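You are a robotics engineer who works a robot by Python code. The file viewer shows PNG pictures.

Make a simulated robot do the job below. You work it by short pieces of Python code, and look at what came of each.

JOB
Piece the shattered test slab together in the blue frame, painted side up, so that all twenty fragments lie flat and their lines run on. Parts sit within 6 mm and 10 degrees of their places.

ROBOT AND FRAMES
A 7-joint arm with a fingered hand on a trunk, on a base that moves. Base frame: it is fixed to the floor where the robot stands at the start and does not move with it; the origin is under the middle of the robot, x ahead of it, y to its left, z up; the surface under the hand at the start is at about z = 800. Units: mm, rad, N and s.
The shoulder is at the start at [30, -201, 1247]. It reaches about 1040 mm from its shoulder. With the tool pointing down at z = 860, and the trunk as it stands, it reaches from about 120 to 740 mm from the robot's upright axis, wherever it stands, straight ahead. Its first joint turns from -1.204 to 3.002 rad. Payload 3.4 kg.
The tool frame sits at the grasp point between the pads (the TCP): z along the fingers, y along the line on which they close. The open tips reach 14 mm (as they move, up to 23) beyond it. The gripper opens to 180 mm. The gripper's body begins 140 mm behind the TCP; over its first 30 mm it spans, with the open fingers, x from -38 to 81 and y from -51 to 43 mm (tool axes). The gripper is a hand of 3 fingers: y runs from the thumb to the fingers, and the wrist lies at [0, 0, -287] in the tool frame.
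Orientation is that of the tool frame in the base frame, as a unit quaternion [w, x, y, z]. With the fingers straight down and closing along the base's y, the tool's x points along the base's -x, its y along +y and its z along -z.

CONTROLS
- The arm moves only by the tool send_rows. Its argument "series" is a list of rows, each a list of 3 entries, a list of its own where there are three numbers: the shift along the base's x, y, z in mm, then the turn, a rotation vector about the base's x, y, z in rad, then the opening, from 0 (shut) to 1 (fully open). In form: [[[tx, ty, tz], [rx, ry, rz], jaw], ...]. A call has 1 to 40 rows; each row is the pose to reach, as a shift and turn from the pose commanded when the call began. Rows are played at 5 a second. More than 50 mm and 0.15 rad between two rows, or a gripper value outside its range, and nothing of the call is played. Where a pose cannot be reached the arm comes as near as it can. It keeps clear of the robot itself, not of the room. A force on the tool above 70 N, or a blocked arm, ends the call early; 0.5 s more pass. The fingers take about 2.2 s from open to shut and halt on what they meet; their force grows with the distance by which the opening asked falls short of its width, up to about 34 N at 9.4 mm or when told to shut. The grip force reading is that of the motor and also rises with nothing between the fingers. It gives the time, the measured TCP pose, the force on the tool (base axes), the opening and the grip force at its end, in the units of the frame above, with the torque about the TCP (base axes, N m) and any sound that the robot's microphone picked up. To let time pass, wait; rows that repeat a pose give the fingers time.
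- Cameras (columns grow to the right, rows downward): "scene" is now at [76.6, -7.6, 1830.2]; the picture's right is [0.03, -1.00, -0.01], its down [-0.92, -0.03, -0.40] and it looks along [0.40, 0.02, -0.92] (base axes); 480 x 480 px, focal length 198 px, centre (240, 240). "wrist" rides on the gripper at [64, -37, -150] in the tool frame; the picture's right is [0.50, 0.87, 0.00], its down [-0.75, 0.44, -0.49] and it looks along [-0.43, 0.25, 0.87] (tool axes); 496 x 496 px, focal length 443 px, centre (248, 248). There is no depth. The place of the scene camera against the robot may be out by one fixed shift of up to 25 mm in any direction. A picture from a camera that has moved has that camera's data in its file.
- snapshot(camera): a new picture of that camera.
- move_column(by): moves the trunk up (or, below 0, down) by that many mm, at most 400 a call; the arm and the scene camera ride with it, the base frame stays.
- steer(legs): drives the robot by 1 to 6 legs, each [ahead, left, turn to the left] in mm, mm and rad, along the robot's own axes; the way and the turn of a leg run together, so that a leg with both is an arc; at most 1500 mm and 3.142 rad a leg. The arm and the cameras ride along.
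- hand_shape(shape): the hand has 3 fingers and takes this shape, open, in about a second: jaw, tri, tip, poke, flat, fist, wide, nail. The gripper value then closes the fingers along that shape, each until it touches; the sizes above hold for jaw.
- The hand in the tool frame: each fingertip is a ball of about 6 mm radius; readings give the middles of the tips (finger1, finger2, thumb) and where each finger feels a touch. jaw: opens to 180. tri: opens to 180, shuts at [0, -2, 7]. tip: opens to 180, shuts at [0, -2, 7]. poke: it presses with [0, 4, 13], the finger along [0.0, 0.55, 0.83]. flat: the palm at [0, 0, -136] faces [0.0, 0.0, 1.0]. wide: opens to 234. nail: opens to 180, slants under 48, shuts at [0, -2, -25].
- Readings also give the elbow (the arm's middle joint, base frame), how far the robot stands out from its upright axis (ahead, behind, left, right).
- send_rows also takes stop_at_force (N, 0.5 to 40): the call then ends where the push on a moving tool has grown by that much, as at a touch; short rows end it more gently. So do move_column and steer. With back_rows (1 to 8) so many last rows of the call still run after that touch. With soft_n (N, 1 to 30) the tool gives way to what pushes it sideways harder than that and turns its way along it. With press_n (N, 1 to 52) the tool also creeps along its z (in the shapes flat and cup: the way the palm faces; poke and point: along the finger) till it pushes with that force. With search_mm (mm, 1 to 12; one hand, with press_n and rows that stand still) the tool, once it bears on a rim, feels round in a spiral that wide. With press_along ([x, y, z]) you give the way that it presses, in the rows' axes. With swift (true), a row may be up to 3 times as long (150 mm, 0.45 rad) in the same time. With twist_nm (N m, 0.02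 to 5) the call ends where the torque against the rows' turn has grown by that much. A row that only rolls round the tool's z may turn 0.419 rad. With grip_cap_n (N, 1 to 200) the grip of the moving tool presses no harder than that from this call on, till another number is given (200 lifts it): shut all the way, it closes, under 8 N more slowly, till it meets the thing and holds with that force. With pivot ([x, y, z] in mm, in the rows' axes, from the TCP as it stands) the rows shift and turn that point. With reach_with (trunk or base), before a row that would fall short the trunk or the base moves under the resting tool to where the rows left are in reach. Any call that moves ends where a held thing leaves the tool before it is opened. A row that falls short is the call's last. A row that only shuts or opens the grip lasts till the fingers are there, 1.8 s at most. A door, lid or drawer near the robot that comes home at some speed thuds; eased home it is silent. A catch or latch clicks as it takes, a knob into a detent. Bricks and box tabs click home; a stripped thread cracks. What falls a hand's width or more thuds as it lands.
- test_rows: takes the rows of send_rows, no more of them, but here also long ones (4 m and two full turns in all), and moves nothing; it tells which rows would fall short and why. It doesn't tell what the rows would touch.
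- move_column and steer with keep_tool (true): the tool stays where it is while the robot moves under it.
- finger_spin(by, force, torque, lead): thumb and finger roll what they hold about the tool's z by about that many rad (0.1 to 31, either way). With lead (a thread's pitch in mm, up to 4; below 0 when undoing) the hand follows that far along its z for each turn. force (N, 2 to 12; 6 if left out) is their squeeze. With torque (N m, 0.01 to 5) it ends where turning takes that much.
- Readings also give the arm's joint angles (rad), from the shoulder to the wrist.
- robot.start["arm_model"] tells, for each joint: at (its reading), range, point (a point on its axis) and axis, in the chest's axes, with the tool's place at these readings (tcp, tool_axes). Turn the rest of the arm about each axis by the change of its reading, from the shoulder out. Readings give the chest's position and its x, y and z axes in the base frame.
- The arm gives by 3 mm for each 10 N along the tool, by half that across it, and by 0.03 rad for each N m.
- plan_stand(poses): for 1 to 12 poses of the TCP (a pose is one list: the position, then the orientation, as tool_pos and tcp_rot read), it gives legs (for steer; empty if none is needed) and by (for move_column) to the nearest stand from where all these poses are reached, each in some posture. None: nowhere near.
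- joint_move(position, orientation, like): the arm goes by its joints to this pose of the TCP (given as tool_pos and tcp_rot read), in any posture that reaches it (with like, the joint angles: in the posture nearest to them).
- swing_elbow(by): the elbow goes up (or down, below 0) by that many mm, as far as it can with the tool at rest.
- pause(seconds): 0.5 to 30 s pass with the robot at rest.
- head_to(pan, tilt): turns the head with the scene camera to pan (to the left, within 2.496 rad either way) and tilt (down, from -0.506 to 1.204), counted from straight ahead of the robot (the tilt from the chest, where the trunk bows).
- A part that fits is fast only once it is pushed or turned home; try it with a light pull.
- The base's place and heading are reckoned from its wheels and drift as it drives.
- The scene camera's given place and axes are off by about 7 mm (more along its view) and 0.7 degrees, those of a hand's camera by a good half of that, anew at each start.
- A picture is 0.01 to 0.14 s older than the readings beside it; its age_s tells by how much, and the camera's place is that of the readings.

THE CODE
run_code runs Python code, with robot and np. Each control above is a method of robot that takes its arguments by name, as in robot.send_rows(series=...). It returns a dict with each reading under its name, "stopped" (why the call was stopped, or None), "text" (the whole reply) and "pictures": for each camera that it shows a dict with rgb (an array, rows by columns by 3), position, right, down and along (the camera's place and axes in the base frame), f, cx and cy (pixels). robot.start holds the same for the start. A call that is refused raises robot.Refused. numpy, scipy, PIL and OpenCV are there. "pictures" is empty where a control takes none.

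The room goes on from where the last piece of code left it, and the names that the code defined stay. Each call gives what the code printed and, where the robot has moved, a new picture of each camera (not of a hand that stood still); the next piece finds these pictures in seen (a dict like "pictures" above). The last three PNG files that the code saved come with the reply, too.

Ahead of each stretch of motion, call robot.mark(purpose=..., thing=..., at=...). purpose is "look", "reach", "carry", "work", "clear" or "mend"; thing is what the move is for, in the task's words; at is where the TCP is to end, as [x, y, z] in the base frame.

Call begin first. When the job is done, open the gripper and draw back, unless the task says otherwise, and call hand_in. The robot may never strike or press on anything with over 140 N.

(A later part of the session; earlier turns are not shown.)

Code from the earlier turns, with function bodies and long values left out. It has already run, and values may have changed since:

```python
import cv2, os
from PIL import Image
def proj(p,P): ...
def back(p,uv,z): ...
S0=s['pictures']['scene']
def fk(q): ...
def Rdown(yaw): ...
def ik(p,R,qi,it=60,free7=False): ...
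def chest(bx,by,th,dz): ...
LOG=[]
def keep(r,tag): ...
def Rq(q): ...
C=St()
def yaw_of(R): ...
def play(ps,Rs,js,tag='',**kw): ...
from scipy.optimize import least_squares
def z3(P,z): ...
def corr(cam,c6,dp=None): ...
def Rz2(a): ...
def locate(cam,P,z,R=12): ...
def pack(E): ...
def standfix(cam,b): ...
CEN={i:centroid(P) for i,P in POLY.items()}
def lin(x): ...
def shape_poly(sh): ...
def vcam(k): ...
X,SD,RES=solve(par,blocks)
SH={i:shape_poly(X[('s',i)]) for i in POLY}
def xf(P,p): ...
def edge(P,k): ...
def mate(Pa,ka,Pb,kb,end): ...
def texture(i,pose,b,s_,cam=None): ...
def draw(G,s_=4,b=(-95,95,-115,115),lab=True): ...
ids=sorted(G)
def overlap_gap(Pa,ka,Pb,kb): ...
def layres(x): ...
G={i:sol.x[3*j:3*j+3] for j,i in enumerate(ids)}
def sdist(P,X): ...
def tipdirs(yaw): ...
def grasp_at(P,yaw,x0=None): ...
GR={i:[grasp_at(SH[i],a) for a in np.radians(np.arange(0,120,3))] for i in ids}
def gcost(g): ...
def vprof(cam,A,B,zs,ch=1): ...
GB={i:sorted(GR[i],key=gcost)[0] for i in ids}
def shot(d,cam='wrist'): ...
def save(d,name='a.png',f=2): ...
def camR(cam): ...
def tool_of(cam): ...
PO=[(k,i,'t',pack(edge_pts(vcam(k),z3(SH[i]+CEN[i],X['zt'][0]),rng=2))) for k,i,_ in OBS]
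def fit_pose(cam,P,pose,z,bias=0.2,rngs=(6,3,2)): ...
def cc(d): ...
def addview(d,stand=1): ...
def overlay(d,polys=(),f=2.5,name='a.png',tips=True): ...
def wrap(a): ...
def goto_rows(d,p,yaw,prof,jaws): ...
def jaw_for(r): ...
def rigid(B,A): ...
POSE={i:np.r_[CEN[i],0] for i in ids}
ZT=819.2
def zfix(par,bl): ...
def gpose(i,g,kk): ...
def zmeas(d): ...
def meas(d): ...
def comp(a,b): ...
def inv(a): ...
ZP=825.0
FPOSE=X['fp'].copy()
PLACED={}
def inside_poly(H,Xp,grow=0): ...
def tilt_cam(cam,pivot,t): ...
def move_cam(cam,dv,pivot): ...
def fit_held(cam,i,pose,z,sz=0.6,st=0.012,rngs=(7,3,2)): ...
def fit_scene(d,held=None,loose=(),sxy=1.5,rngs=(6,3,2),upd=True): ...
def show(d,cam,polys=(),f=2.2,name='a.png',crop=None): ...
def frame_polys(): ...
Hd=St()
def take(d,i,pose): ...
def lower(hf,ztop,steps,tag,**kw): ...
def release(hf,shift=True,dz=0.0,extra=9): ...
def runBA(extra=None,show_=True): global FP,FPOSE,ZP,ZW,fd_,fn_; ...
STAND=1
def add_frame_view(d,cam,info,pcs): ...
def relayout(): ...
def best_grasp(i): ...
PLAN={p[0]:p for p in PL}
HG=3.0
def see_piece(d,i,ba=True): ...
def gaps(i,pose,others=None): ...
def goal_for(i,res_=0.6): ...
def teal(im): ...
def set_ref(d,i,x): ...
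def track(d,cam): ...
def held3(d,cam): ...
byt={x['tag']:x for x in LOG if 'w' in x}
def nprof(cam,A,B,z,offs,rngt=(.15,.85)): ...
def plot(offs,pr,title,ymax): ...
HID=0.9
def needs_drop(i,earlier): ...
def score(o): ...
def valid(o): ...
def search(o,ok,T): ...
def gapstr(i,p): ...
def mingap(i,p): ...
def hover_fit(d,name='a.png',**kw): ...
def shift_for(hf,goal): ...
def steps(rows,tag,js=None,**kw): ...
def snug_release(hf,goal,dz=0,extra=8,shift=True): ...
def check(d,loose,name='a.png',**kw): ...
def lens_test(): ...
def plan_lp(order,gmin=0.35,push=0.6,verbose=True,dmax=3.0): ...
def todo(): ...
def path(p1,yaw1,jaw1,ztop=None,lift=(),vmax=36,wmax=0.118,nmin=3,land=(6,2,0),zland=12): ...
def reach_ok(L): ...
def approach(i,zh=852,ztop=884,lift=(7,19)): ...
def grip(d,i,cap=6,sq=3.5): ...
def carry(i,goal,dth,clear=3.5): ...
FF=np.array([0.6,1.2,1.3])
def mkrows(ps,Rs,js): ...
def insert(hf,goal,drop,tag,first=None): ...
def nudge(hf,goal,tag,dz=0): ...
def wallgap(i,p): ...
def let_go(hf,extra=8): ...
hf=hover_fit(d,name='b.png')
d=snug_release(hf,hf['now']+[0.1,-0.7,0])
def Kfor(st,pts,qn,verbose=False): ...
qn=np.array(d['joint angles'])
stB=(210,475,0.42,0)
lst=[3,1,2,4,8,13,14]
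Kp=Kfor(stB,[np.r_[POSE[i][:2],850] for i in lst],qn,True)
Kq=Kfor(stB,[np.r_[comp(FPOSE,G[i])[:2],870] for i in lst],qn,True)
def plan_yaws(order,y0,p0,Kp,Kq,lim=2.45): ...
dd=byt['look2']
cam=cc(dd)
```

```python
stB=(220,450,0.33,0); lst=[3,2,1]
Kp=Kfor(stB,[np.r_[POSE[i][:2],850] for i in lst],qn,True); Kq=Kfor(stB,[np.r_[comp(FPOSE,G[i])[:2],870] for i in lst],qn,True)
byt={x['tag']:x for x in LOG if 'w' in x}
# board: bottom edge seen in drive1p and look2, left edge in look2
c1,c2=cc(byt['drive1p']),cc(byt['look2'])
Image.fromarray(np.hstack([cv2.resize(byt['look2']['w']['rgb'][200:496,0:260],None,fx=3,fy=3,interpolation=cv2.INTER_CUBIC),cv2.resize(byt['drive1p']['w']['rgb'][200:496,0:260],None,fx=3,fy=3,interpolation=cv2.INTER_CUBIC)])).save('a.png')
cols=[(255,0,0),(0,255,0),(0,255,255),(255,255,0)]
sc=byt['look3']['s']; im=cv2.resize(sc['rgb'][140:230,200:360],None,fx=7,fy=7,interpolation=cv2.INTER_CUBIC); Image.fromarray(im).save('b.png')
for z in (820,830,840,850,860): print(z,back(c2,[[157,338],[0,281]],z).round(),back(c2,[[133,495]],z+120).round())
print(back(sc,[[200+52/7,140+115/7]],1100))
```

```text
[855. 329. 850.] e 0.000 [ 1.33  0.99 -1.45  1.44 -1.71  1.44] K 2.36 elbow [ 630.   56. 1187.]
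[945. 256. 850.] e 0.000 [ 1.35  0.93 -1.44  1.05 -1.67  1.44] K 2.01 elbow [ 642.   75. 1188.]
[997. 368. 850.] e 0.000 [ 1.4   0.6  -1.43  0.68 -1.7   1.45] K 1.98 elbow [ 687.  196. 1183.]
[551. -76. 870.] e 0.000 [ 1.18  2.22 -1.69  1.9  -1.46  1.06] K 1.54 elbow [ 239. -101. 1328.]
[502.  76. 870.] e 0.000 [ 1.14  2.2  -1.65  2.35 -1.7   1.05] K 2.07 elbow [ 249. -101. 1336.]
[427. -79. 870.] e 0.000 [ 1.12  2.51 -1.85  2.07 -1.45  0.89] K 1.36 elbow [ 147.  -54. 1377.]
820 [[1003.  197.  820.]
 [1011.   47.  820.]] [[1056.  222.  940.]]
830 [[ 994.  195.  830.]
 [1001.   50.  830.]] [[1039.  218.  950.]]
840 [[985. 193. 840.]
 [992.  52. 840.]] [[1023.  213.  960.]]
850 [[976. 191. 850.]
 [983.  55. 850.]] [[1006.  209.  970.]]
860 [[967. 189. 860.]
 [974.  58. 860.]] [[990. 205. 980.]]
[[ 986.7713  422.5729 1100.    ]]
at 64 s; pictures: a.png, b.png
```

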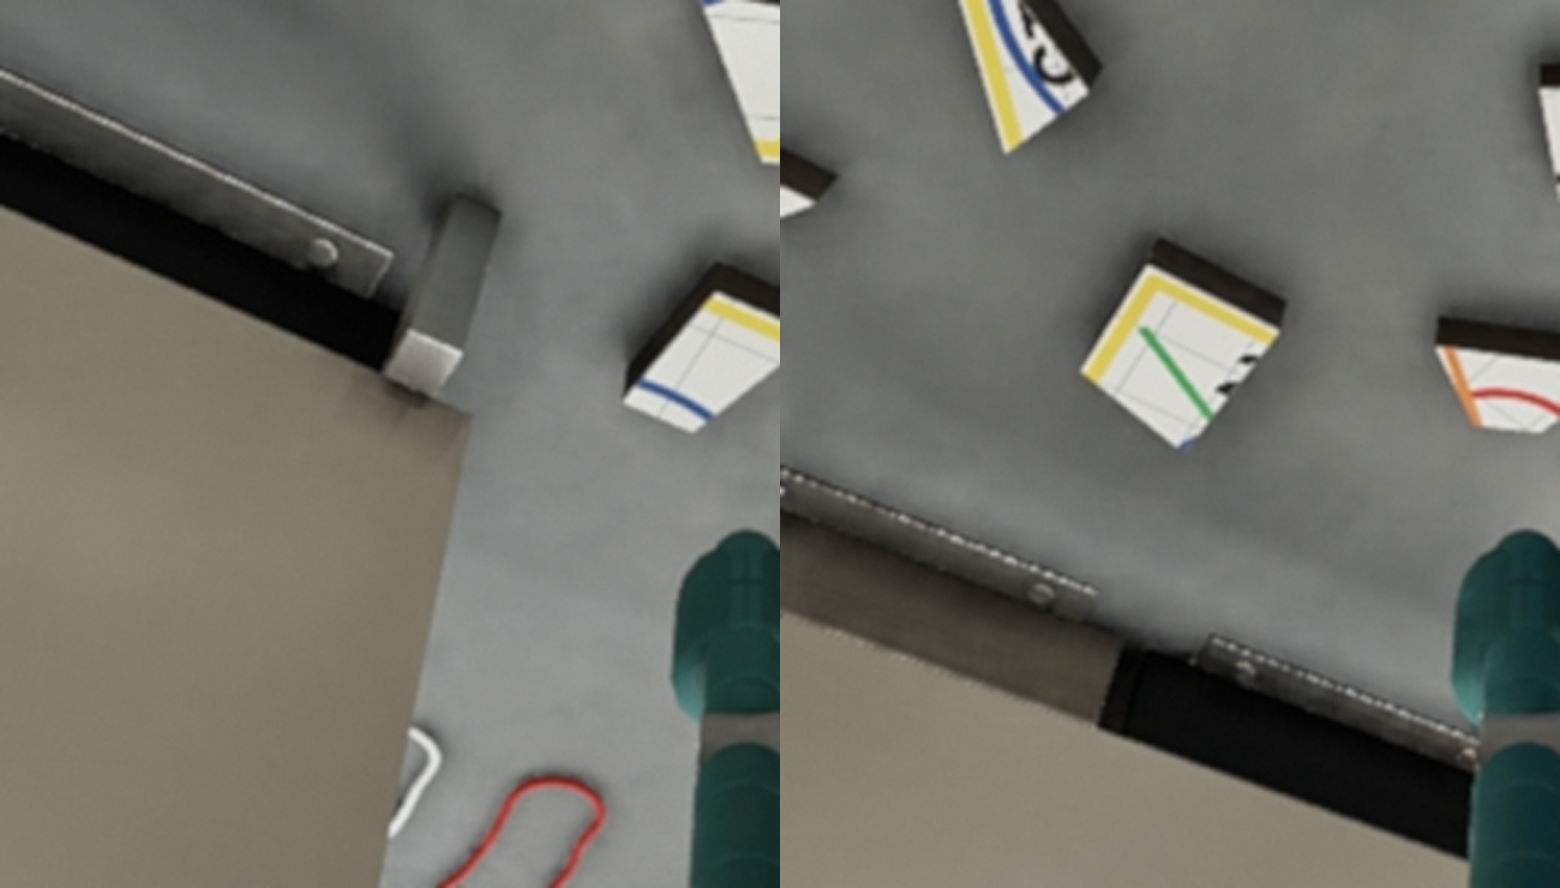

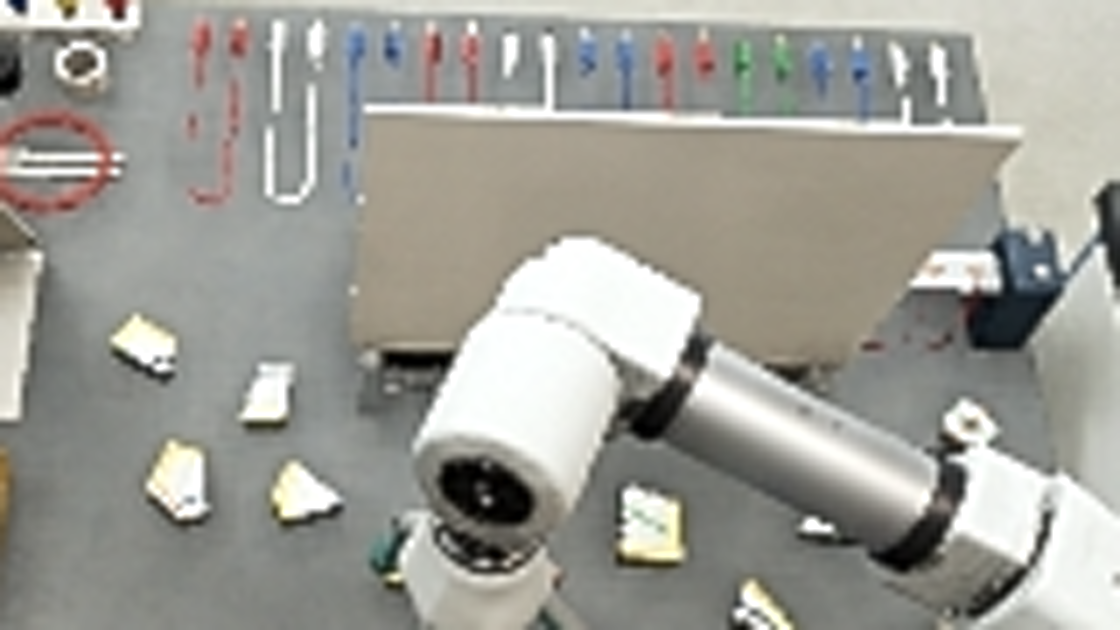

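```python
def tri(obs):
    A=np.zeros((3,3));b=np.zeros(3)
    for cam,uv,off in obs:
        r=cam['along']+(uv[0]-cam['cx'])/cam['f']*cam['right']+(uv[1]-cam['cy'])/cam['f']*cam['down']; r/=np.linalg.norm(r); M=np.eye(3)-np.outer(r,r); A+=M; b+=M@(cam['position']+off)
    return np.linalg.solve(A,b)
o=np.array([-11,-17,0]); a=lambda p:np.array(p)/6+[140,110]; b_=lambda p:np.array(p)/7+[200,140]
print('top left',tri([(S0,a((375,130)),o),(sc,b_((363,107)),o)]),'top right',tri([(S0,a((895,147)),o),(sc,b_((1022,130)),o)]))
print('bottom left',tri([(S0,a((430,355)),o),(sc,b_((350,342)),o),(c2,(157,338),0)]),'bottom right',tri([(S0,a((830,370)),o),(sc,b_((850,366)),o)]))
print('piece2',tri([(S0,a((370,400)),o),(sc,b_((267,395)),o)]),POSE[2])
for g in GR[2]: print(round(np.degrees(g['yaw'])),g['k'],round(gcost(g),2),round(g['w'],2),round(g['vm'],1),g['mu'],round(g['mu_eq'],2),g['c'].round(1),end=' | ')
```

```text
top left [ 934.85    189.8219 1150.058 ] top right [ 915.607  -231.383  1157.9149]
bottom left [967.1724 187.26   862.4574] bottom right [ 940.207  -228.1552  880.8735]
piece2 [950.0819 257.6422 811.2008] [945.4806 255.8936   0.    ]
0 [0 3 1] 3.8 0.05 4.1 0.8 1.23 [-9.6  4.8] | 3 [0 3 1] 3.28 0.06 6.2 0.8 1.08 [-9.4  4.2] | 6 [0 3 1] 2.66 0.07 8.1 0.6 0.95 [-9.1  3.5] | 9 [0 3 1] 2.24 0.08 10.1 0.5 0.83 [-8.8  2.9] | 12 [0 3 1] 1.84 0.1 11.9 0.4 0.73 [-8.6  2.3] | 15 [0 3 1] 1.45 0.11 13.8 0.3 0.63 [-8.3  1.7] | 18 [0 3 1] 1.06 0.12 15.6 0.2 0.54 [-8.1  1.1] | 21 [0 3 1] 0.98 0.13 17.3 0.2 0.49 [-7.8  0.6] | 24 [0 3 1] 1.1 0.14 15.5 0.2 0.58 [-7.6 -0. ] | 27 [0 3 1] 1.43 0.15 13.7 0.3 0.67 [-7.3 -0.6] | 30 [0 3 1] 1.59 0.16 11.9 0.3 0.78 [-7.1 -1.2] | 33 [0 3 1] 1.97 0.17 10.0 0.4 0.89 [-6.8 -1.8] | 36 [0 3 1] 2.35 0.17 8.1 0.5 1.02 [-6.6 -2.4] | 39 [0 3 1] 2.76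 0.18 6.1 0.6 1.16 [-6.3 -3.1] | 42 [0 3 1] 3.67 0.18 4.1 0.8 1.32 [-6.  -3.7] | 45 [0 3 1] 4.24 0.18 1.9 0.8 1.51 [-5.7 -4.4] | 48 [0 3 1] 4.84 0.18 -0.3 0.8 1.71 [-5.4 -5.1] | 51 [0 3 1] 4.96 0.19 -2.7 0.6 1.81 [-4.5 -6. ] | 54 [0 3 1] 4.47 0.24 -5.7 0.1 1.82 [-1.1 -7.3] | 57 [1 3 1] 5.33 0.02 -4.7 0.5 1.69 [ 9.6 -8.2] | 60 [1 3 1] 6.03 -0.0 -5.8 0.8 1.61 [10.7 -7.6] | 63 [1 3 2] 21.36 0.0 0.1 9 1.5 [10.8 -6.8] | 66 [1 3 2] 4.34 0.02 2.2 0.8 1.31 [10.6 -5.9] | 69 [1 3 2] 3.35 0.03 4.3 0.6 1.15 [10.3 -5.1] | 72 [1 3 2] 2.65 0.05 6.4 0.5 1.01 [10.  -4.3] | 75 [1 3 2] 2.22 0.07 8.4 0.4 0.88 [ 9.7 -3.5] | 78 [1 3 2] 2.0 0.08 10.5 0.4 0.77 [ 9.4 -2.7] | 81 [1 3 2] 1.71 0.1 12.5 0.3 0.72 [ 9.2 -1.9] | 84 [1 3 2] 1.84 0.11 10.8 0.3 0.83 [ 8.9 -1.1] | 87 [1 3 2] 2.18 0.12 8.7 0.4 0.95 [ 8.6 -0.3] | 90 [1 3 2] 2.55 0.13 6.6 0.5 1.08 [8.3 0.5] | 93 [1 3 2] 2.97 0.14 4.5 0.5 1.24 [8.  1.3] | 96 [1 3 2] 3.72 0.15 2.2 0.6 1.41 [7.7 2.2] | 99 [1 3 2] 4.72 0.15 -0.1 0.8 1.62 [7.4 3.1] | 102 [1 3 2] 4.45 0.17 -2.6 0.4 1.7 [6.4 4.2] | 105 [1 3 2] 13.49 0.25 -6.0 0.1 1.76 [2.  5.9] | 108 [1 3 2] 14.1 0.22 -7.1 0.2 1.83 [3.2 5.7] | 111 [1 3 2] 14.54 0.18 -8.1 0.2 1.97 [4.5 5.5] | 114 [1 3 3] 22.21 0.03 -5.8 9 1.58 [-10.2   6.2] | 117 [1 0 3] 20.77 0.04 2.0 9 1.39 [-9.9  5.5] |
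at 64 s; pictures: none, as the robot has not moved
```

```python
def legs_to(now,tgt):
    dth=tgt[2]-now[2]; D=Rz2(-now[2]-dth/2)@(np.array(tgt[:2])-now[:2])/np.sinc(dth/2/np.pi); return [[float(D[0]),float(D[1]),float(dth)]]
def resync(r):
    C.p=np.array(r['tool_pos']); y=C.yaw+wrap(yaw_of(Rq(r['tcp_rot']))-C.yaw); C.yaw=y; C.R=Rdown(y); C.last=r
print(plan_yaws([3],C.yaw+.33,[641,421],Kp[:1],Kq[:1]),GB[3]['yaw'])
robot.mark(purpose='clear',thing='fragment 7',at=[float(v) for v in C.p+[0,0,80]])
d=steps([(0,0,7,0),(0,0,22,0),(5,0,48,0),(12,0,70,0),(18,0,80,0)],'up7'); cam,info=check(d,[7,20,5],name=None)
add_frame_view(d,cam,info,[5,7,20])
robot.mark(purpose='reach',thing='fragment 3',at=[855,329,822])
r=robot.steer(legs=legs_to(np.array(d['robot x, y, heading']),(220,450,0.33))); print(r['text']); d=keep(r,'driveB'); resync(r); shot(d); d['s']=robot.snapshot(camera='scene')['pictures']['scene']
```

```text
[(3, 2, 4.4, -1.3)] 0.20943951023931956
up7 F [0.3, 0.8, 0.1] gap 62.9 dv [-0.838 -0.086  0.761  0.     0.001  0.001] nf 9 {'F': 0.8, 20: 0.2, 5: 0.3, 7: 0.2} tool-cmd [0.77 1.   0.36]
   7 off [-0.89  0.31] 0.7 gaps 20*:1.1/1.7 w0:1.7/2.4 w1:0.5/1.2 | z -0.08 tilt [-0.005 -0.001]
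   20 off [-0.76 -0.01] 0.1 gaps 5*:1.2/1.3 7*:1.7/1.1 w0:1.8/1.9 | z -0.26 tilt [0.    0.004]
   5 off [0.82 0.15] 0.0 gaps 20*:1.3/1.2 w0:0.4/0.4 | z +0.76 tilt [ 0.004 -0.004]
clock: 68.4
tool_pos: [681.0, 418.7, 918.0]
tcp_rot: [-0.001, 0.92, 0.392, 0.0]
force: [0.6, 0.9, 0.0]
moment: [-0.03, 0.02, -0.02]
finger_gap: 62.9
grip_force: 0.1
shape: jaw
fingertips: [[32.6, 19.0, 6.8], [-33.3, 19.0, 6.7], [-0.8, -36.4, 7.2]]
joint angles: [1.436, 0.948, -1.475, 2.012, -1.681, 1.578, -0.993]
elbow: [645.9, 68.3, 1209.9]
trunk travel left (down, up): [-355.0, 188.0]
robot x, y, heading: [226.0, 447.2, 0.325]
stands out: [530.0, 281.0, 271.0, 573.0]
chest position: [238.3, 448.3, 1247.7]
chest axes: [[0.9477, 0.3172, -0.0365], [-0.3173, 0.9483, 0.0043], [0.036, 0.0075, 0.9993]]
head pan, tilt: [0.03, 1.159]
at 68 s; pictures: scene, wrist
```

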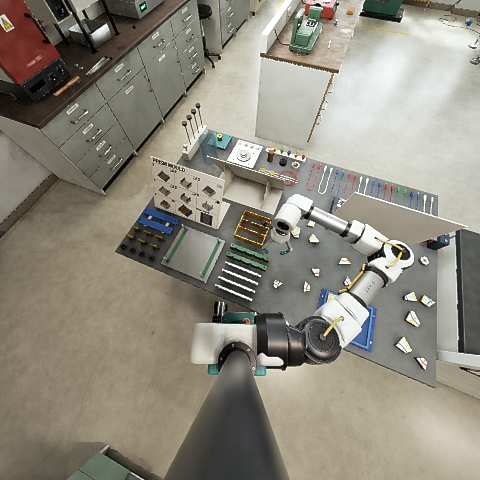

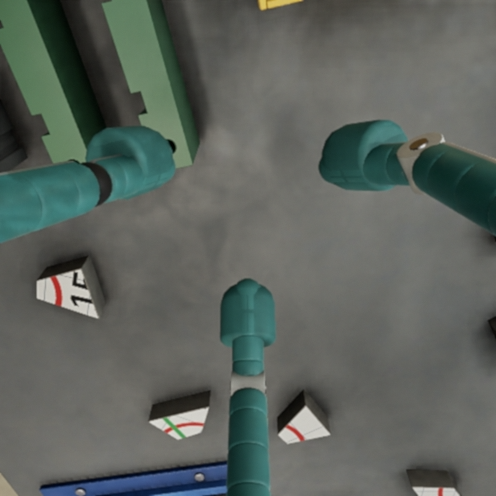

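```python
POSEW={i:np.r_[CEN[i],0] for i in ids}
def Tb(b): o=np.array([600,0.]); return np.r_[o-Rz2(b[2])@o+b[:2],b[2]]
def set_stand(st):
    global STAND,FPOSE
    STAND=st; T=inv(Tb(X['b%d'%st])); FPOSE=comp(T,X['fp'])
    for i in ids:
        if i not in PLACED and i!=getattr(Hd,'holding',None): POSE[i]=comp(T,POSEW[i])
def relocalise(d,st,pcs,b0):
    T=inv(Tb(b0)); k=addview(d,st); X['b%d'%st]=np.array(b0,float); A=[];B=[]
    for i in pcs:
        p=comp(T,POSEW[i]); P2,sc=locate(cc(d),xf(SH[i],p),ZT,R=18); p0=p+np.r_[(P2-xf(SH[i],p)).mean(0),0]
        pose,pk,res=fit_pose(cc(d),SH[i],p0,ZT,.3,rngs=(4,3,2)); print(i,round(sc,2),(pose-p).round(3),np.abs(res).max().round(2)); PO.append((k,i,'t',pk))
    runBA(show_=False); print('b',X['b%d'%st],SD['b%d'%st]); set_stand(st)
relocalise(d,2,[19,18,17],np.zeros(3))
dB=d
SCN=[(S0,X['b0']),(sc,X['b1']),(d['s'],X['b2'])]
def blob(cam,P):
    uv=proj(cam,P); r0,c0=int(uv[1]),int(uv[0]); w=cam['rgb'][r0-8:r0+9,c0-8:c0+9].astype(float); m=np.clip(w[...,0]-165,0,25)
    yy,xx=np.mgrid[r0-8:r0+9,c0-8:c0+9]+.5; return np.array([(m*xx).sum(),(m*yy).sum()])/m.sum()
use=[[2,3,4,6,9,10,11,14,16,17,18,19,8,1],[1,2,3,4,10,19,14,15,12],[9,10,11,12,13,14,15,17,18,19,16,2]]
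def scam(k,x):
    c=SCN[k][0]; th=np.arctan2(c['along'][1],c['along'][0]); return standfix(corr(c,x),SCN[k][1])
x=np.zeros(6); x[:3]=camR(S0).T@np.array([-11,-17,0])
for it in range(3):
    ob=[(k,i,blob(scam(k,x),np.r_[CEN[i],ZT])) for k in range(3) for i in use[k]]
    sol=least_squares(lambda x:np.concatenate([proj(scam(k,x),np.r_[CEN[i],ZT])-uv for k,i,uv in ob]),x,loss='soft_l1',f_scale=.3,x_scale=[1,1,1,.001,.001,.001]); x=sol.x
print(x,np.median(np.abs(sol.fun))); XS=x
Image.fromarray(cv2.resize(d['s']['rgb'][170:270,315:480],None,fx=8,fy=8,interpolation=cv2.INTER_CUBIC)).save('a.png')
```

```text
19 0.73 [ 0.74  -1.53  -0.007] 0.1
18 0.77 [-0.235 -1.46  -0.006] 0.1
17 0.9 [-0.665 -1.952 -0.007] 0.21
b [1.9727 2.3525 0.0064] [1.0495 0.7734 0.0021]
[ 3.1864  2.6276 -3.0675 -0.0064  0.009   0.0085] 0.19051316210202174
at 68 s; pictures: a.png
```

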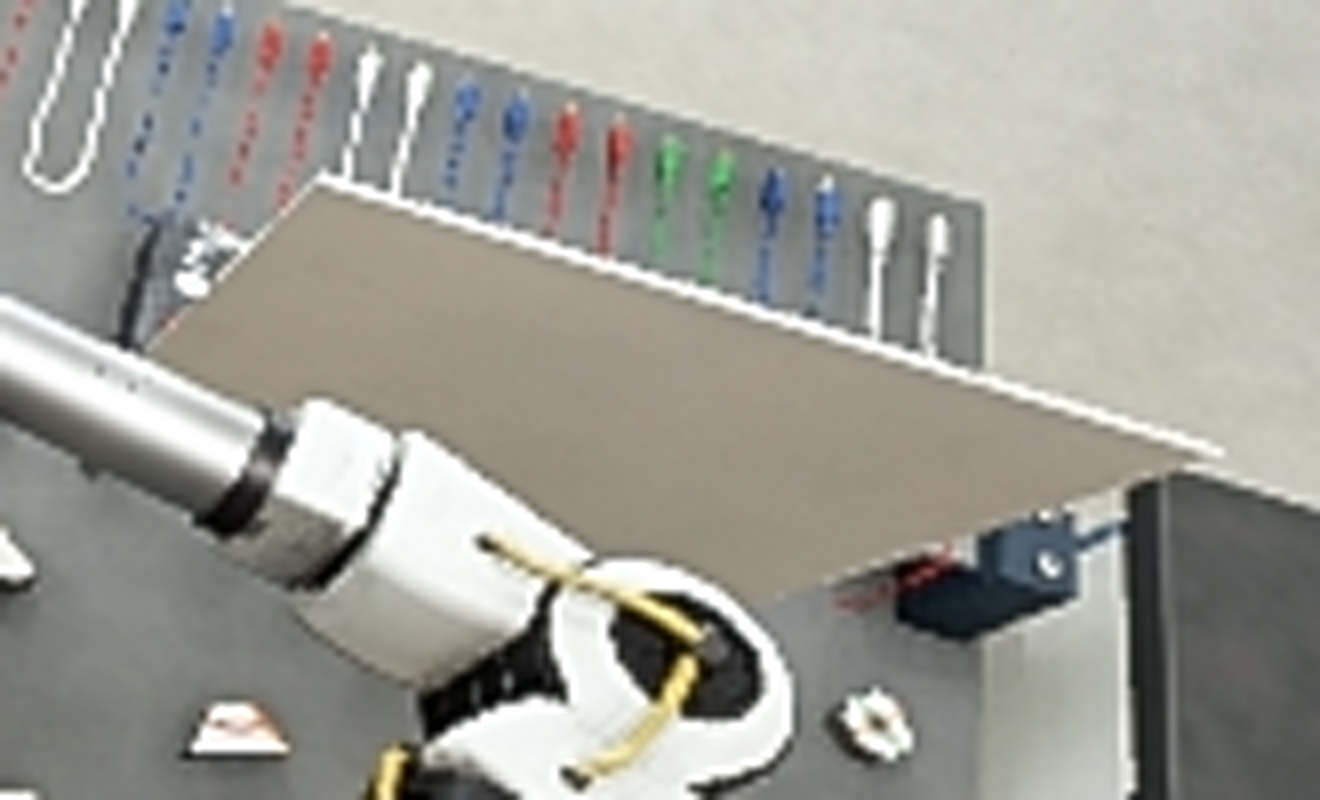

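```python
e_=lambda p:np.array(p)/8+[315,170]; s0,s1,s2=[scam(k,XS) for k in range(3)]
TL=tri([(s0,a((375,132)),0),(s1,b_((363,109)),0),(s2,e_((322,178)),0)]); TR=tri([(s0,a((895,149)),0),(s1,b_((1022,131)),0),(s2,e_((1222,454)),0)])
BL=tri([(s0,a((430,355)),0),(s1,b_((350,342)),0),(s2,e_((147,350)),0),(c2,(157,338),0)]); BR=tri([(s0,a((830,370)),0),(s1,b_((850,366)),0)])
print(TL,TR,BL,BR,np.linalg.norm(TL-TR),np.linalg.norm(BL-BR))
print([ (proj(c,TL)-u).round(2) for c,u in ((s0,a((375,132))),(s1,b_((363,109))),(s2,e_((322,178))))], proj(c2,np.array([BL+(TL-BL)*t for t in (0,.3,.4,.5,.6)])))
T_=[]
for t in ('look3','pre20','hov5','hov7','grip7','grip5'):
    dd=byt[t]; print(t,dd['elbow'],dd['tool_pos'])
Image.fromarray(np.hstack([cv2.resize(x_[150:330,230:430],None,fx=4,fy=4,interpolation=cv2.INTER_CUBIC) for x_ in (dB['s']['rgb'],S0['rgb'])])).save('a.png')
```

```text
[ 927.9114  189.3929 1155.3445] [ 906.4397 -227.1617 1163.1747] [964.6941 183.0462 879.4195] [ 937.8314 -228.3033  878.3662] 417.1810770898672 412.22700161875633
[array([-0.21, -0.6 ]), array([0.66, 0.  ]), array([-0.86,  0.43])] [[147.5314 349.3202]
 [131.6325 429.1353]
 [124.2337 466.2788]
 [115.2084 511.5872]
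 [103.9542 568.0852]]
look3 [479.7, -195.1, 1217.9] [589.9, 132.3, 1001.7]
pre20 [515.9, -108.8, 1138.5] [475.1, 243.8, 875.7]
hov5 [337.2, -302.1, 1193.6] [560.9, -30.2, 851.2]
hov7 [418.4, -250.2, 1179.7] [550.8, 73.6, 849.9]
grip7 [483.1, -178.5, 1161.0] [819.3, -68.0, 822.1]
grip5 [526.4, -103.9, 1165.2] [796.1, 124.0, 822.3]
at 68 s; pictures: a.png
```

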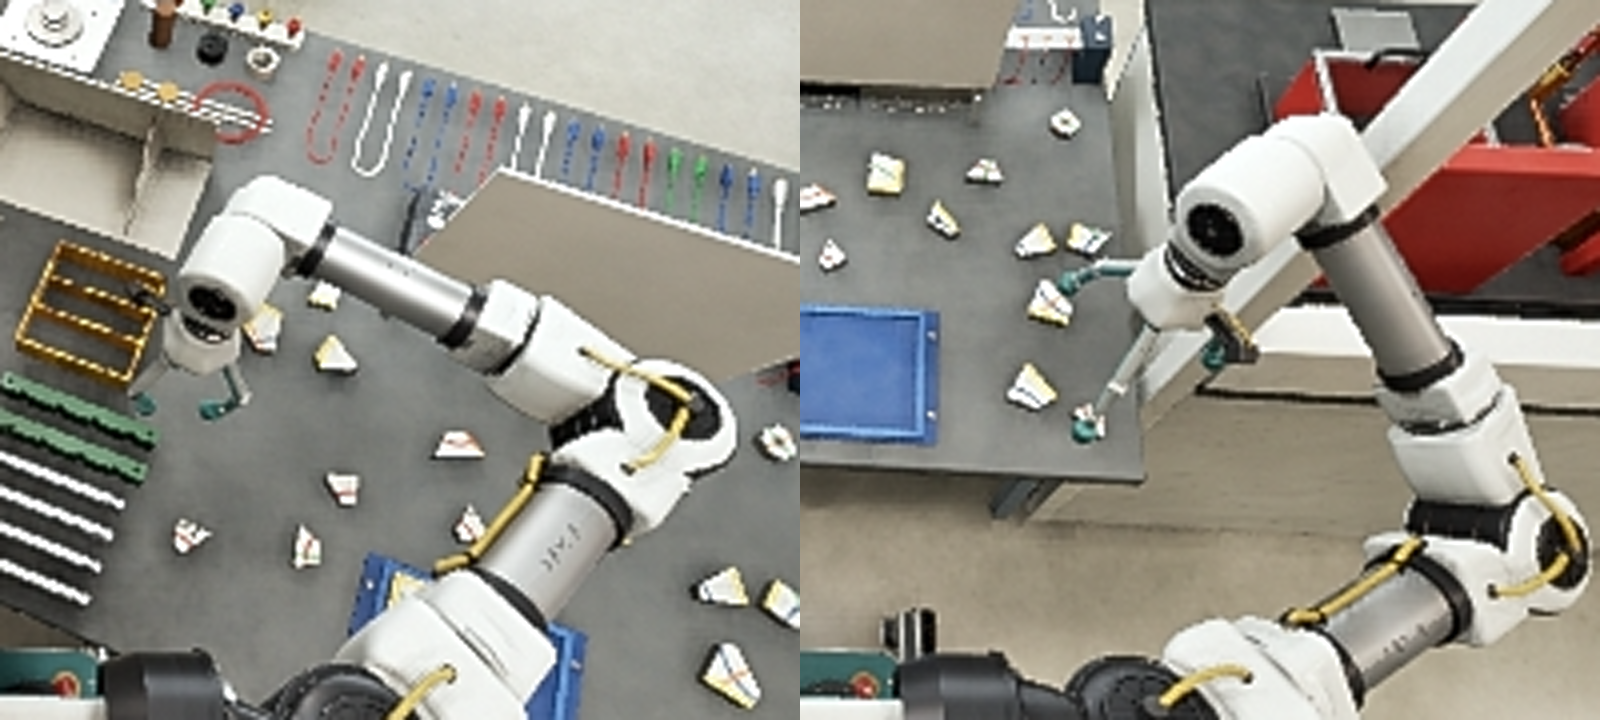

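```python
def tile(cam,P,R=36,f=8):
    uv=proj(cam,np.array(P,float)); r0,c0=int(uv[1])-R,int(uv[0])-R; print(c0,r0); return cv2.resize(cam['rgb'][r0:r0+2*R,c0:c0+2*R],None,fx=7,fy=7,interpolation=cv2.INTER_CUBIC)
Image.fromarray(np.hstack([tile(c,[1050,520,880]) for c in (s0,s1,s2)])).save('a.png')
Image.fromarray(cv2.resize(byt['look2']['w']['rgb'][300:496,260:496],None,fx=4,fy=4,interpolation=cv2.INTER_CUBIC)).save('b.png')
```

```text
123 119
159 139
238 153
at 68 s; pictures: a.png, b.png
```

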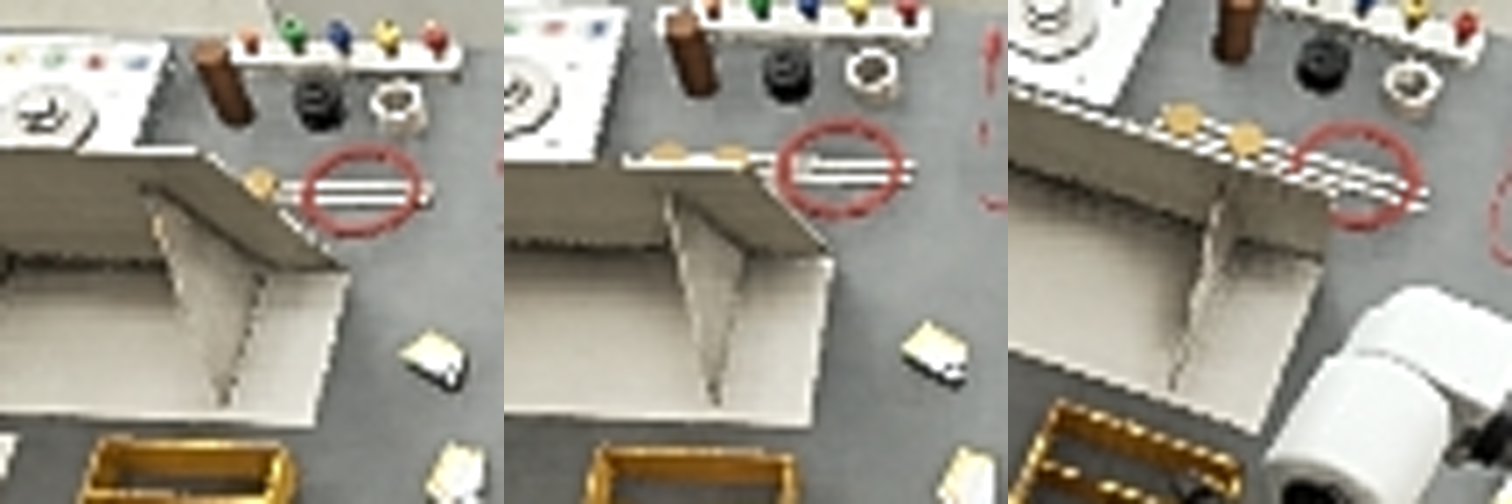

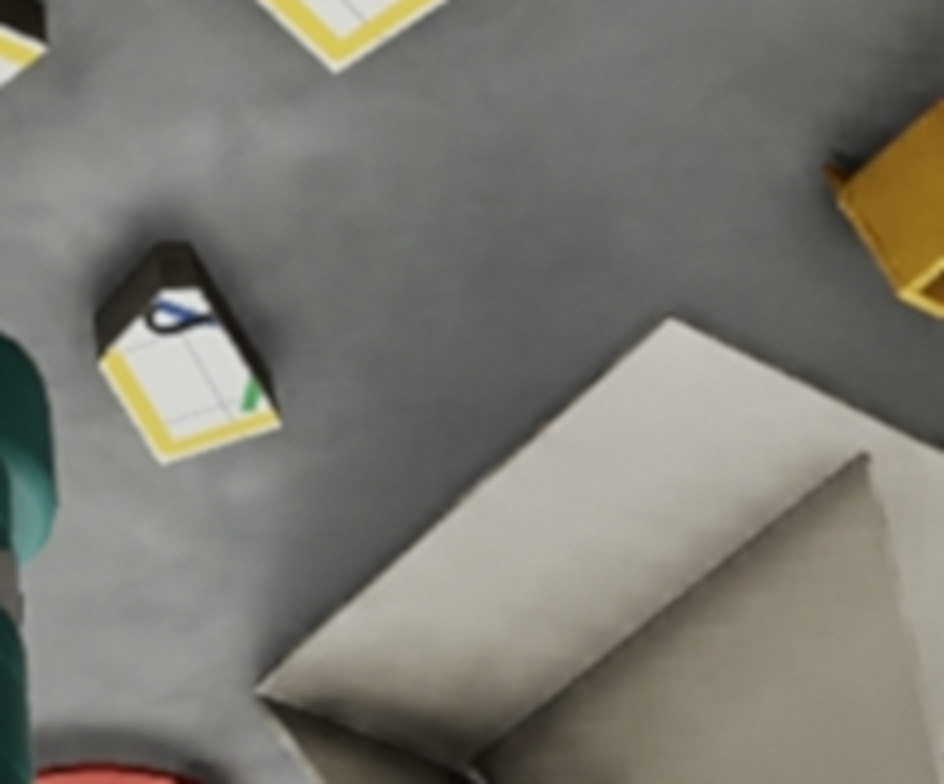

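```python
f0=lambda p:np.array(p)/7+[123,119]; f1=lambda p:(np.array(p)-[504,0])/7+[159,139]; f2=lambda p:(np.array(p)-[1008,0])/7+[238,153]
T2=tri([(s0,f0((200,150)),0),(s1,f1((752,165)),0),(s2,f2((1335,195)),0)]); B2=tri([(s0,f0((345,270)),0),(s1,f1((832,258)),0),(s2,f2((1325,258)),0),(c2,(260+257/4,300+692/4),0)])
print(T2,B2)
def sheet(a,b,c,d_,n=40):
    u=np.linspace(0,1,n)[:,None,None]; v=np.linspace(0,1,n)[None,:,None]; return ((a*(1-u)+b*u)*(1-v)+(c*(1-u)+d_*u)*v).reshape(-1,3)
from scipy.spatial import cKDTree
BLc=np.array([967,188,860.]); BRc=np.array([944,-228,860.])
OBST={'board':cKDTree(np.r_[sheet(TL,TR,BLc,BRc,60),sheet(BLc,BRc,BLc-[10,0,60],BRc-[10,0,60],40)]),
 'board2':cKDTree(np.r_[sheet(T2,T2+[14,400,0],B2,B2+[14,400,0]),sheet(np.array([945,555,805.]),np.array([945,555,805.]),B2+[0,75,0],T2+[0,75,0])]),
 'post':cKDTree(np.concatenate([sheet(np.array([x0,y0,800.]),np.array([x1,y1,800.]),np.array([x0,y0,1700.]),np.array([x1,y1,1700.])) for x0,y0,x1,y1 in((490,-470,620,-470),(490,-470,490,-590),(620,-470,620,-590))])),
 'bluebox':cKDTree(sheet(np.array([985,-385,900.]),np.array([985,-440,900.]),np.array([985,-385,800.]),np.array([985,-440,800.]),15))}
def body(q,c,A,rtip):
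    t,R,pts,axs=fk(q); S=[]
    W=pts[5]; a6=axs[5]; off=((pts[4]-W)@a6); blk=W+a6*off; fa=axs[4]
    for u in np.linspace(0,1,8): S.append((pts[3]+(blk-pts[3])*u,55 if u<.4 else 36,'forearm'))
    S+=[(blk,46,'block'),(W,46,'wrist'),((W+blk)/2,44,'wrist'),(W-a6*np.sign(off)*15,42,'wrist')]
    for z in (-250,-210,-175): S.append((t+R@[0,0,z],50,'hand'))
    S.append((t+R@[66,-38,-160],28,'camera'))
    for a in np.radians([30,150,-90]):
        u=np.array([np.cos(a),np.sin(a),0]); rk=58+(rtip-5)*0.75
        for r_,z in ((rtip,5),((rtip+rk)/2,-28),(rk,-62),((rk+35)/2,-105)): S.append((t+R@(u*r_+[0,0,z]),12,'finger'))
    return np.array([c+A@s_[0] for s_ in S]),np.array([s_[1] for s_ in S]),[s_[2] for s_ in S]
def clearance(L,d=None,q=None):
    d=d or C.last; c=np.array(d['chest position']); A=np.array(d['chest axes']).T; u,_,vt=np.linalg.svd(A); A=u@vt; q=np.array(d['joint angles']) if q is None else q; worst={}; T=Tb(X['b%d'%STAND])
    for k,(p,R,j) in enumerate(zip(*L)):
        q,e,pts=ik(A.T@(p-c),A.T@R,q); S,r_,nm=body(q,c,A,j*90+6); S[:,:2]=xf(S[:,:2],T)
        for o,tr in OBST.items():
            ds=tr.query(S)[0]-r_; m=ds.argmin()
            if ds[m]<worst.get(o,(120,))[0]: worst[o]=(round(ds[m]),nm[m],k)
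    return worst,q,(c+A@pts[3]).round()
PLAN[3]=(3,2,4.4,-1.3)
g=GB[3]; xy,yaw=gpose(3,g,2); L=path(np.r_[xy,852],yaw,jaw_for(g['r']+9),land=(4,0),zland=11); print(clearance(L))
```

```text
[ 963.6945  476.694  1070.2891] [1117.3092  473.1628  804.3486]
({'board': (55, 'block', 5)}, array([ 1.3682,  0.992 , -1.5047,  1.461 , -1.6845,  1.4247, -2.0253]), array([ 632.,   54., 1194.]))
at 68 s; pictures: none, as the robot has not moved
```

```python
def safe(L,need=18):
    w,q,el=clearance(L); print('  clearance',w,'q',q.round(2),el); return all(v[0]>=need for v in w.values())
def approach(i,zh=852,ztop=884,lift=(7,19)):
    g=GB[i]; xy,yaw=gpose(i,g,PLAN[i][1]); tgt=np.r_[xy,zh]
    L=path(tgt,yaw,jaw_for(g['r']+9),ztop=ztop,lift=lift,land=(4,0),zland=11)
    if not reach_ok(L) or not safe(L): return None
    robot.mark(purpose='reach',thing='fragment %d'%i,at=[float(x) for x in np.r_[xy,ZT+HG]])
    d=play(*L,tag='pre%d'%i); C.yaw=yaw; d['cmd']=np.r_[C.p,C.yaw]; shot(d); print('pre',i,d['stopped'],'q',d['joint angles'],'elbow',d['elbow'],'meas-cmd',(meas(d)[0]-C.p).round(1)); return d
def see_piece(d,i,st='t'):
    P2,sc=locate(cc(d),xf(SH[i],POSE[i]),ZT); p0=POSE[i]+np.r_[(P2-xf(SH[i],POSE[i])).mean(0),0]
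    pose,pk,res=fit_pose(cc(d),SH[i],p0,ZT,0.3,rngs=(5,3,2)); print('seen',i,round(sc,2),(pose-POSE[i]).round(3),res.round(1))
    assert sc>0.5 and np.abs(res).max()<2.5
    k=addview(d,STAND); PO.append((k,i,st,pk))
    if st!='t': X[('p',i,st)]=comp(Tb(X['b%d'%STAND]),pose)
    runBA(show_=False); relayout(); set_stand(STAND); pose,pk,res=fit_pose(cc(d),SH[i],pose,ZT,0.3,rngs=(2,)); print('  v',X[('v',k)].round(3),'res',np.abs(res).max().round(2))
    d['dz']=X[('v',k)][2]; POSE[i]=pose; return pose
def carry(i,goal,dth,clear=3.5,lift=(5,17,33)):
    tw=comp(comp(FPOSE,goal),inv(Hd.rel)); yaw=C.yaw+dth+wrap(tw[2]-C.yaw-dth); tgt=np.r_[tw[:2],ZP+18+clear+Hd.h]-FF
    L=path(tgt,yaw,C.jaw,ztop=tgt[2]+24,lift=lift,vmax=33,land=(6,2,0),zland=12)
    if not reach_ok(L) or not safe(L): return None
    robot.mark(purpose='carry',thing='fragment %d'%i,at=[float(x) for x in np.r_[tw[:2],ZP+Hd.h]])
    d=play(*L,tag='hov%d'%i); C.yaw=yaw; d['cmd']=np.r_[C.p,C.yaw]; shot(d); print('hov',i,d['stopped'],'q',d['joint angles'],'gf',d['grip_force']); return d
d=approach(3,ztop=None,lift=()); see_piece(d,3); d=grip(d,3); print(d['ok'])
```

```text
clearance {'board': (55, 'block', 5)} q [ 1.37  0.99 -1.5   1.46 -1.68  1.42 -2.03] [ 632.   54. 1194.]
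pre 3 None q [1.354, 0.99, -1.48, 1.48, -1.7, 1.435, -2.007] elbow [635.3, 52.5, 1191.6] meas-cmd [ 0.1  0.6 -1.8]
seen 3 0.94 [ 0.12   0.605 -0.003] [ 0.   0.  -0.4 -0.4 -0.2 -0.2 -0.2 -0.  -0.4 -0.5]
gap, margin [1.9302 2.1323] rms 0.258
  v [ 0.    -0.133  0.263 -0.001  0.001  0.001] res 0.17
grip: gap 46.1 want 47.8 gf 5.7 touch [[20.3, 14.8, 7.0], [-21.9, 12.5, 6.8], [-1.1, -23.3, 6.9]] F [-0.43, 0.01, 0.34] meas-cmd [-1.2  0.9 -0.2]
  moved [ 0.054 -0.892  0.015] tilt [0.001 0.   ] h vis 4.43 h read 4.38 res [ 0.  -0.  -0.1  0.1 -0.  -0.  -0.   0.   0.  -0. ]
True
at 73 s; pictures: scene, wrist, b.png
```

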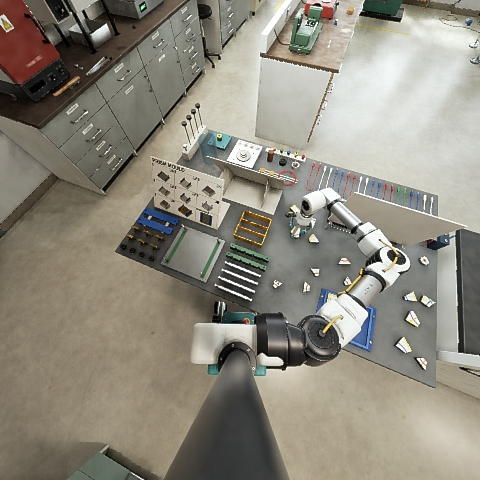

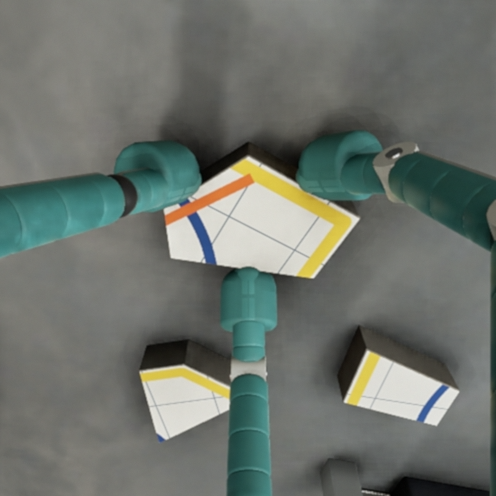

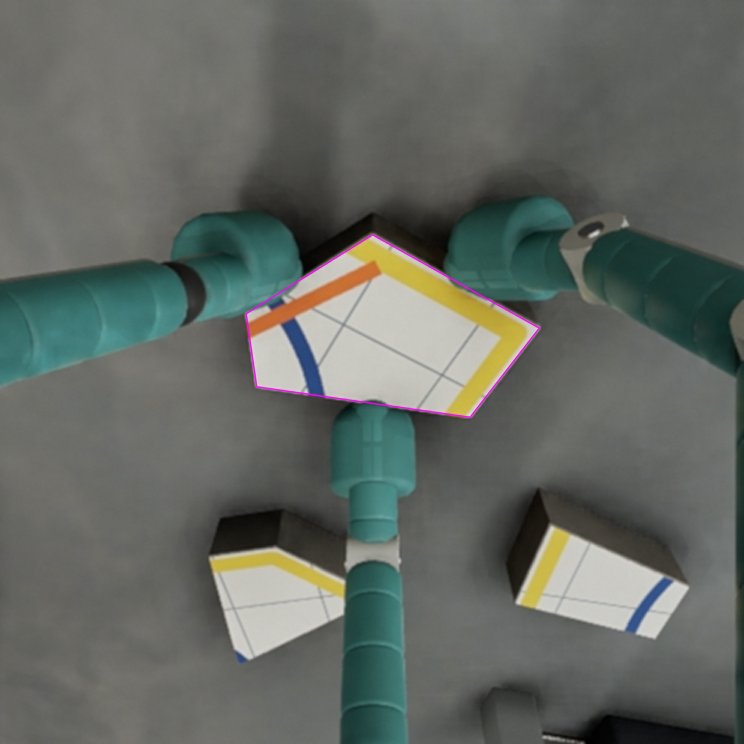

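```python
HG=2.8
def after_grip(d,i,g):
    x,res=fit_held(cc(d),i,POSE[i],ZT,sz=1.0,st=0.004,rngs=(10,5,3,2))
    print('grip: gap',d['finger_gap'],'want',round(2*(g['r']-6),1),'gf',d['grip_force'],'touch',d.get('touch'),'F',d.get('mean force'),'meas-cmd',(meas(d)[0]-C.p).round(1))
    tp,Rt=tool_of(d['w']); print('  moved',(x[:3]-POSE[i]).round(3),'tilt',x[4:].round(3),'h vis',round(tp[2]-x[3],2),'h read',round(zmeas(d)-ZT,2),'res',np.abs(res).max().round(1))
    tpm,ym=meas(d); Hd.i=i; Hd.rel=comp(inv(np.r_[tp[:2],ym]),x[:3]); Hd.h=0.5*(tp[2]-x[3]+zmeas(d)-ZT); set_ref(d,i,x); POSE[i]=x[:3].copy()
    show(d,cc(d),[(z3(xf(SH[i],x[:3]),x[3]),(255,0,255))],name='b.png',f=1.5)
    t=d.get('touch'); d['ok']=bool(d['grip_force']>2.5 and t is not None and len([a for a in t if a is not None])==3 and abs(d['finger_gap']-2*(g['r']-6))<4 and np.abs(res).max()<1.0 and Hd.h<4.0)
    return d
def grip(d,i,cap=6,sq=3.5,g=None):
    g=g or best_grasp(i); xy,yaw=gpose(i,g,PLAN[i][1]); GB[i]=g; tgt=np.r_[xy,ZT+HG-0.5*d.get('dz',0)]
    j=jaw_for(g['r']+5); jg=(2*(g['r']-6)-sq)/180
    ps,Rs,js,ny=goto_rows(d,tgt,yaw,[(1,.25),(1,.62),(1,.9),(1,1),(1,1),(1,1)],[j,j,j,j,jg,jg])
    d=play(ps,Rs,js,tag='grip%d'%i,grip_cap_n=cap); C.yaw=ny; d['cmd']=np.r_[C.p,C.yaw]; shot(d); return after_grip(d,i,g)
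def regrip(i,dz):
    jg=C.jaw; jo=jg+7/180
    robot.mark(purpose='mend',thing='fragment %d'%i,at=[float(v) for v in C.p+[0,0,dz]])
    d=steps([(0,0,0,0),(0,0,dz,0),(0,0,dz,0),(0,0,dz,0),(0,0,dz,0)],'grip%d'%i,[jo,jo,jo,jg,jg]); return after_grip(d,i,GB[i])
d=regrip(3,-1.7); print(d['ok'])
if d['ok']:
    LP=plan_lp(todo()); FF=np.array([0,0,0.5]); d=carry(3,LP[3]['ins'],PLAN[3][3]); hf=hover_fit(d,rngs=(14,8,4,2),sxy=4)
```

```text
grip: gap 46.2 want 47.8 gf 4.2 touch [[17.8, 13.4, 7.2], [-22.4, 13.4, 7.7], [-2.0, -23.4, 5.7]] F [-0.02, -0.01, 0.23] meas-cmd [ 1.1  1.4 -0.3]
  moved [ 1.711 -0.351  0.005] tilt [ 0.002 -0.001] h vis 2.5 h read 2.59 res 0.1
True
LP -164.3 3D:c2.3(0.4,-0.5) 1:c2.3(-0.8,-0.8) 2D:c2.3(-0.6,0.3) 4:c2.3(0.3,1.1) 8D:c2.3(-0.4,-1.2) 13D:c2.0(-0.4,-1.0) 14D:c2.3(1.2,-0.4) 12D:c1.8(-1.1,-0.4) 11D:c2.3(-0.0,0.4) 18D:c2.3(-0.0,0.2) 16D:c2.3(1.0,-0.0) 6D:c1.8(2.4,-0.1) 17D:c1.0(-0.2,-0.0) 9D:c1.7(2.2,-2.5) 15D:c2.3(-0.0,-0.0) 19D:c2.0(-0.4,-0.3) 10D:c1.5(-0.0,-0.0)
  clearance {'board': (33, 'block', 5)} q [ 1.25  2.19 -1.76  1.89 -1.51  1.05 -1.54] [ 246. -107. 1312.]
hov 3 stopped in row 10: the held thing left the tool; the commanded pose is now the measured one q [1.326, 1.299, -1.454, 1.761, -1.676, 1.433, -1.747] gf 0.1
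hov3 stopped in row 10: the held thing left the tool; the commanded pose is now the measured one F [0.5, -0.4, 0.2] dv [-1.268  0.053  0.319 -0.     0.    -0.003] nf 1 rms 0.1 tool-cmd [-1.02  1.13 -0.29]
  top z 869.62 (+44.4) h 0.6 tilt [ 0.028 -0.283] slip [-3.49  1.53  1.9   0.25  0.14 -0.24] rms 36.4 | off [218.62 322.52] 43.5 | gaps 5*:-265.0/-500.1 w4:328.1/349.7 w0:-234.8/-201.0
at 78 s; pictures: scene, wrist, b.png, a.png
```

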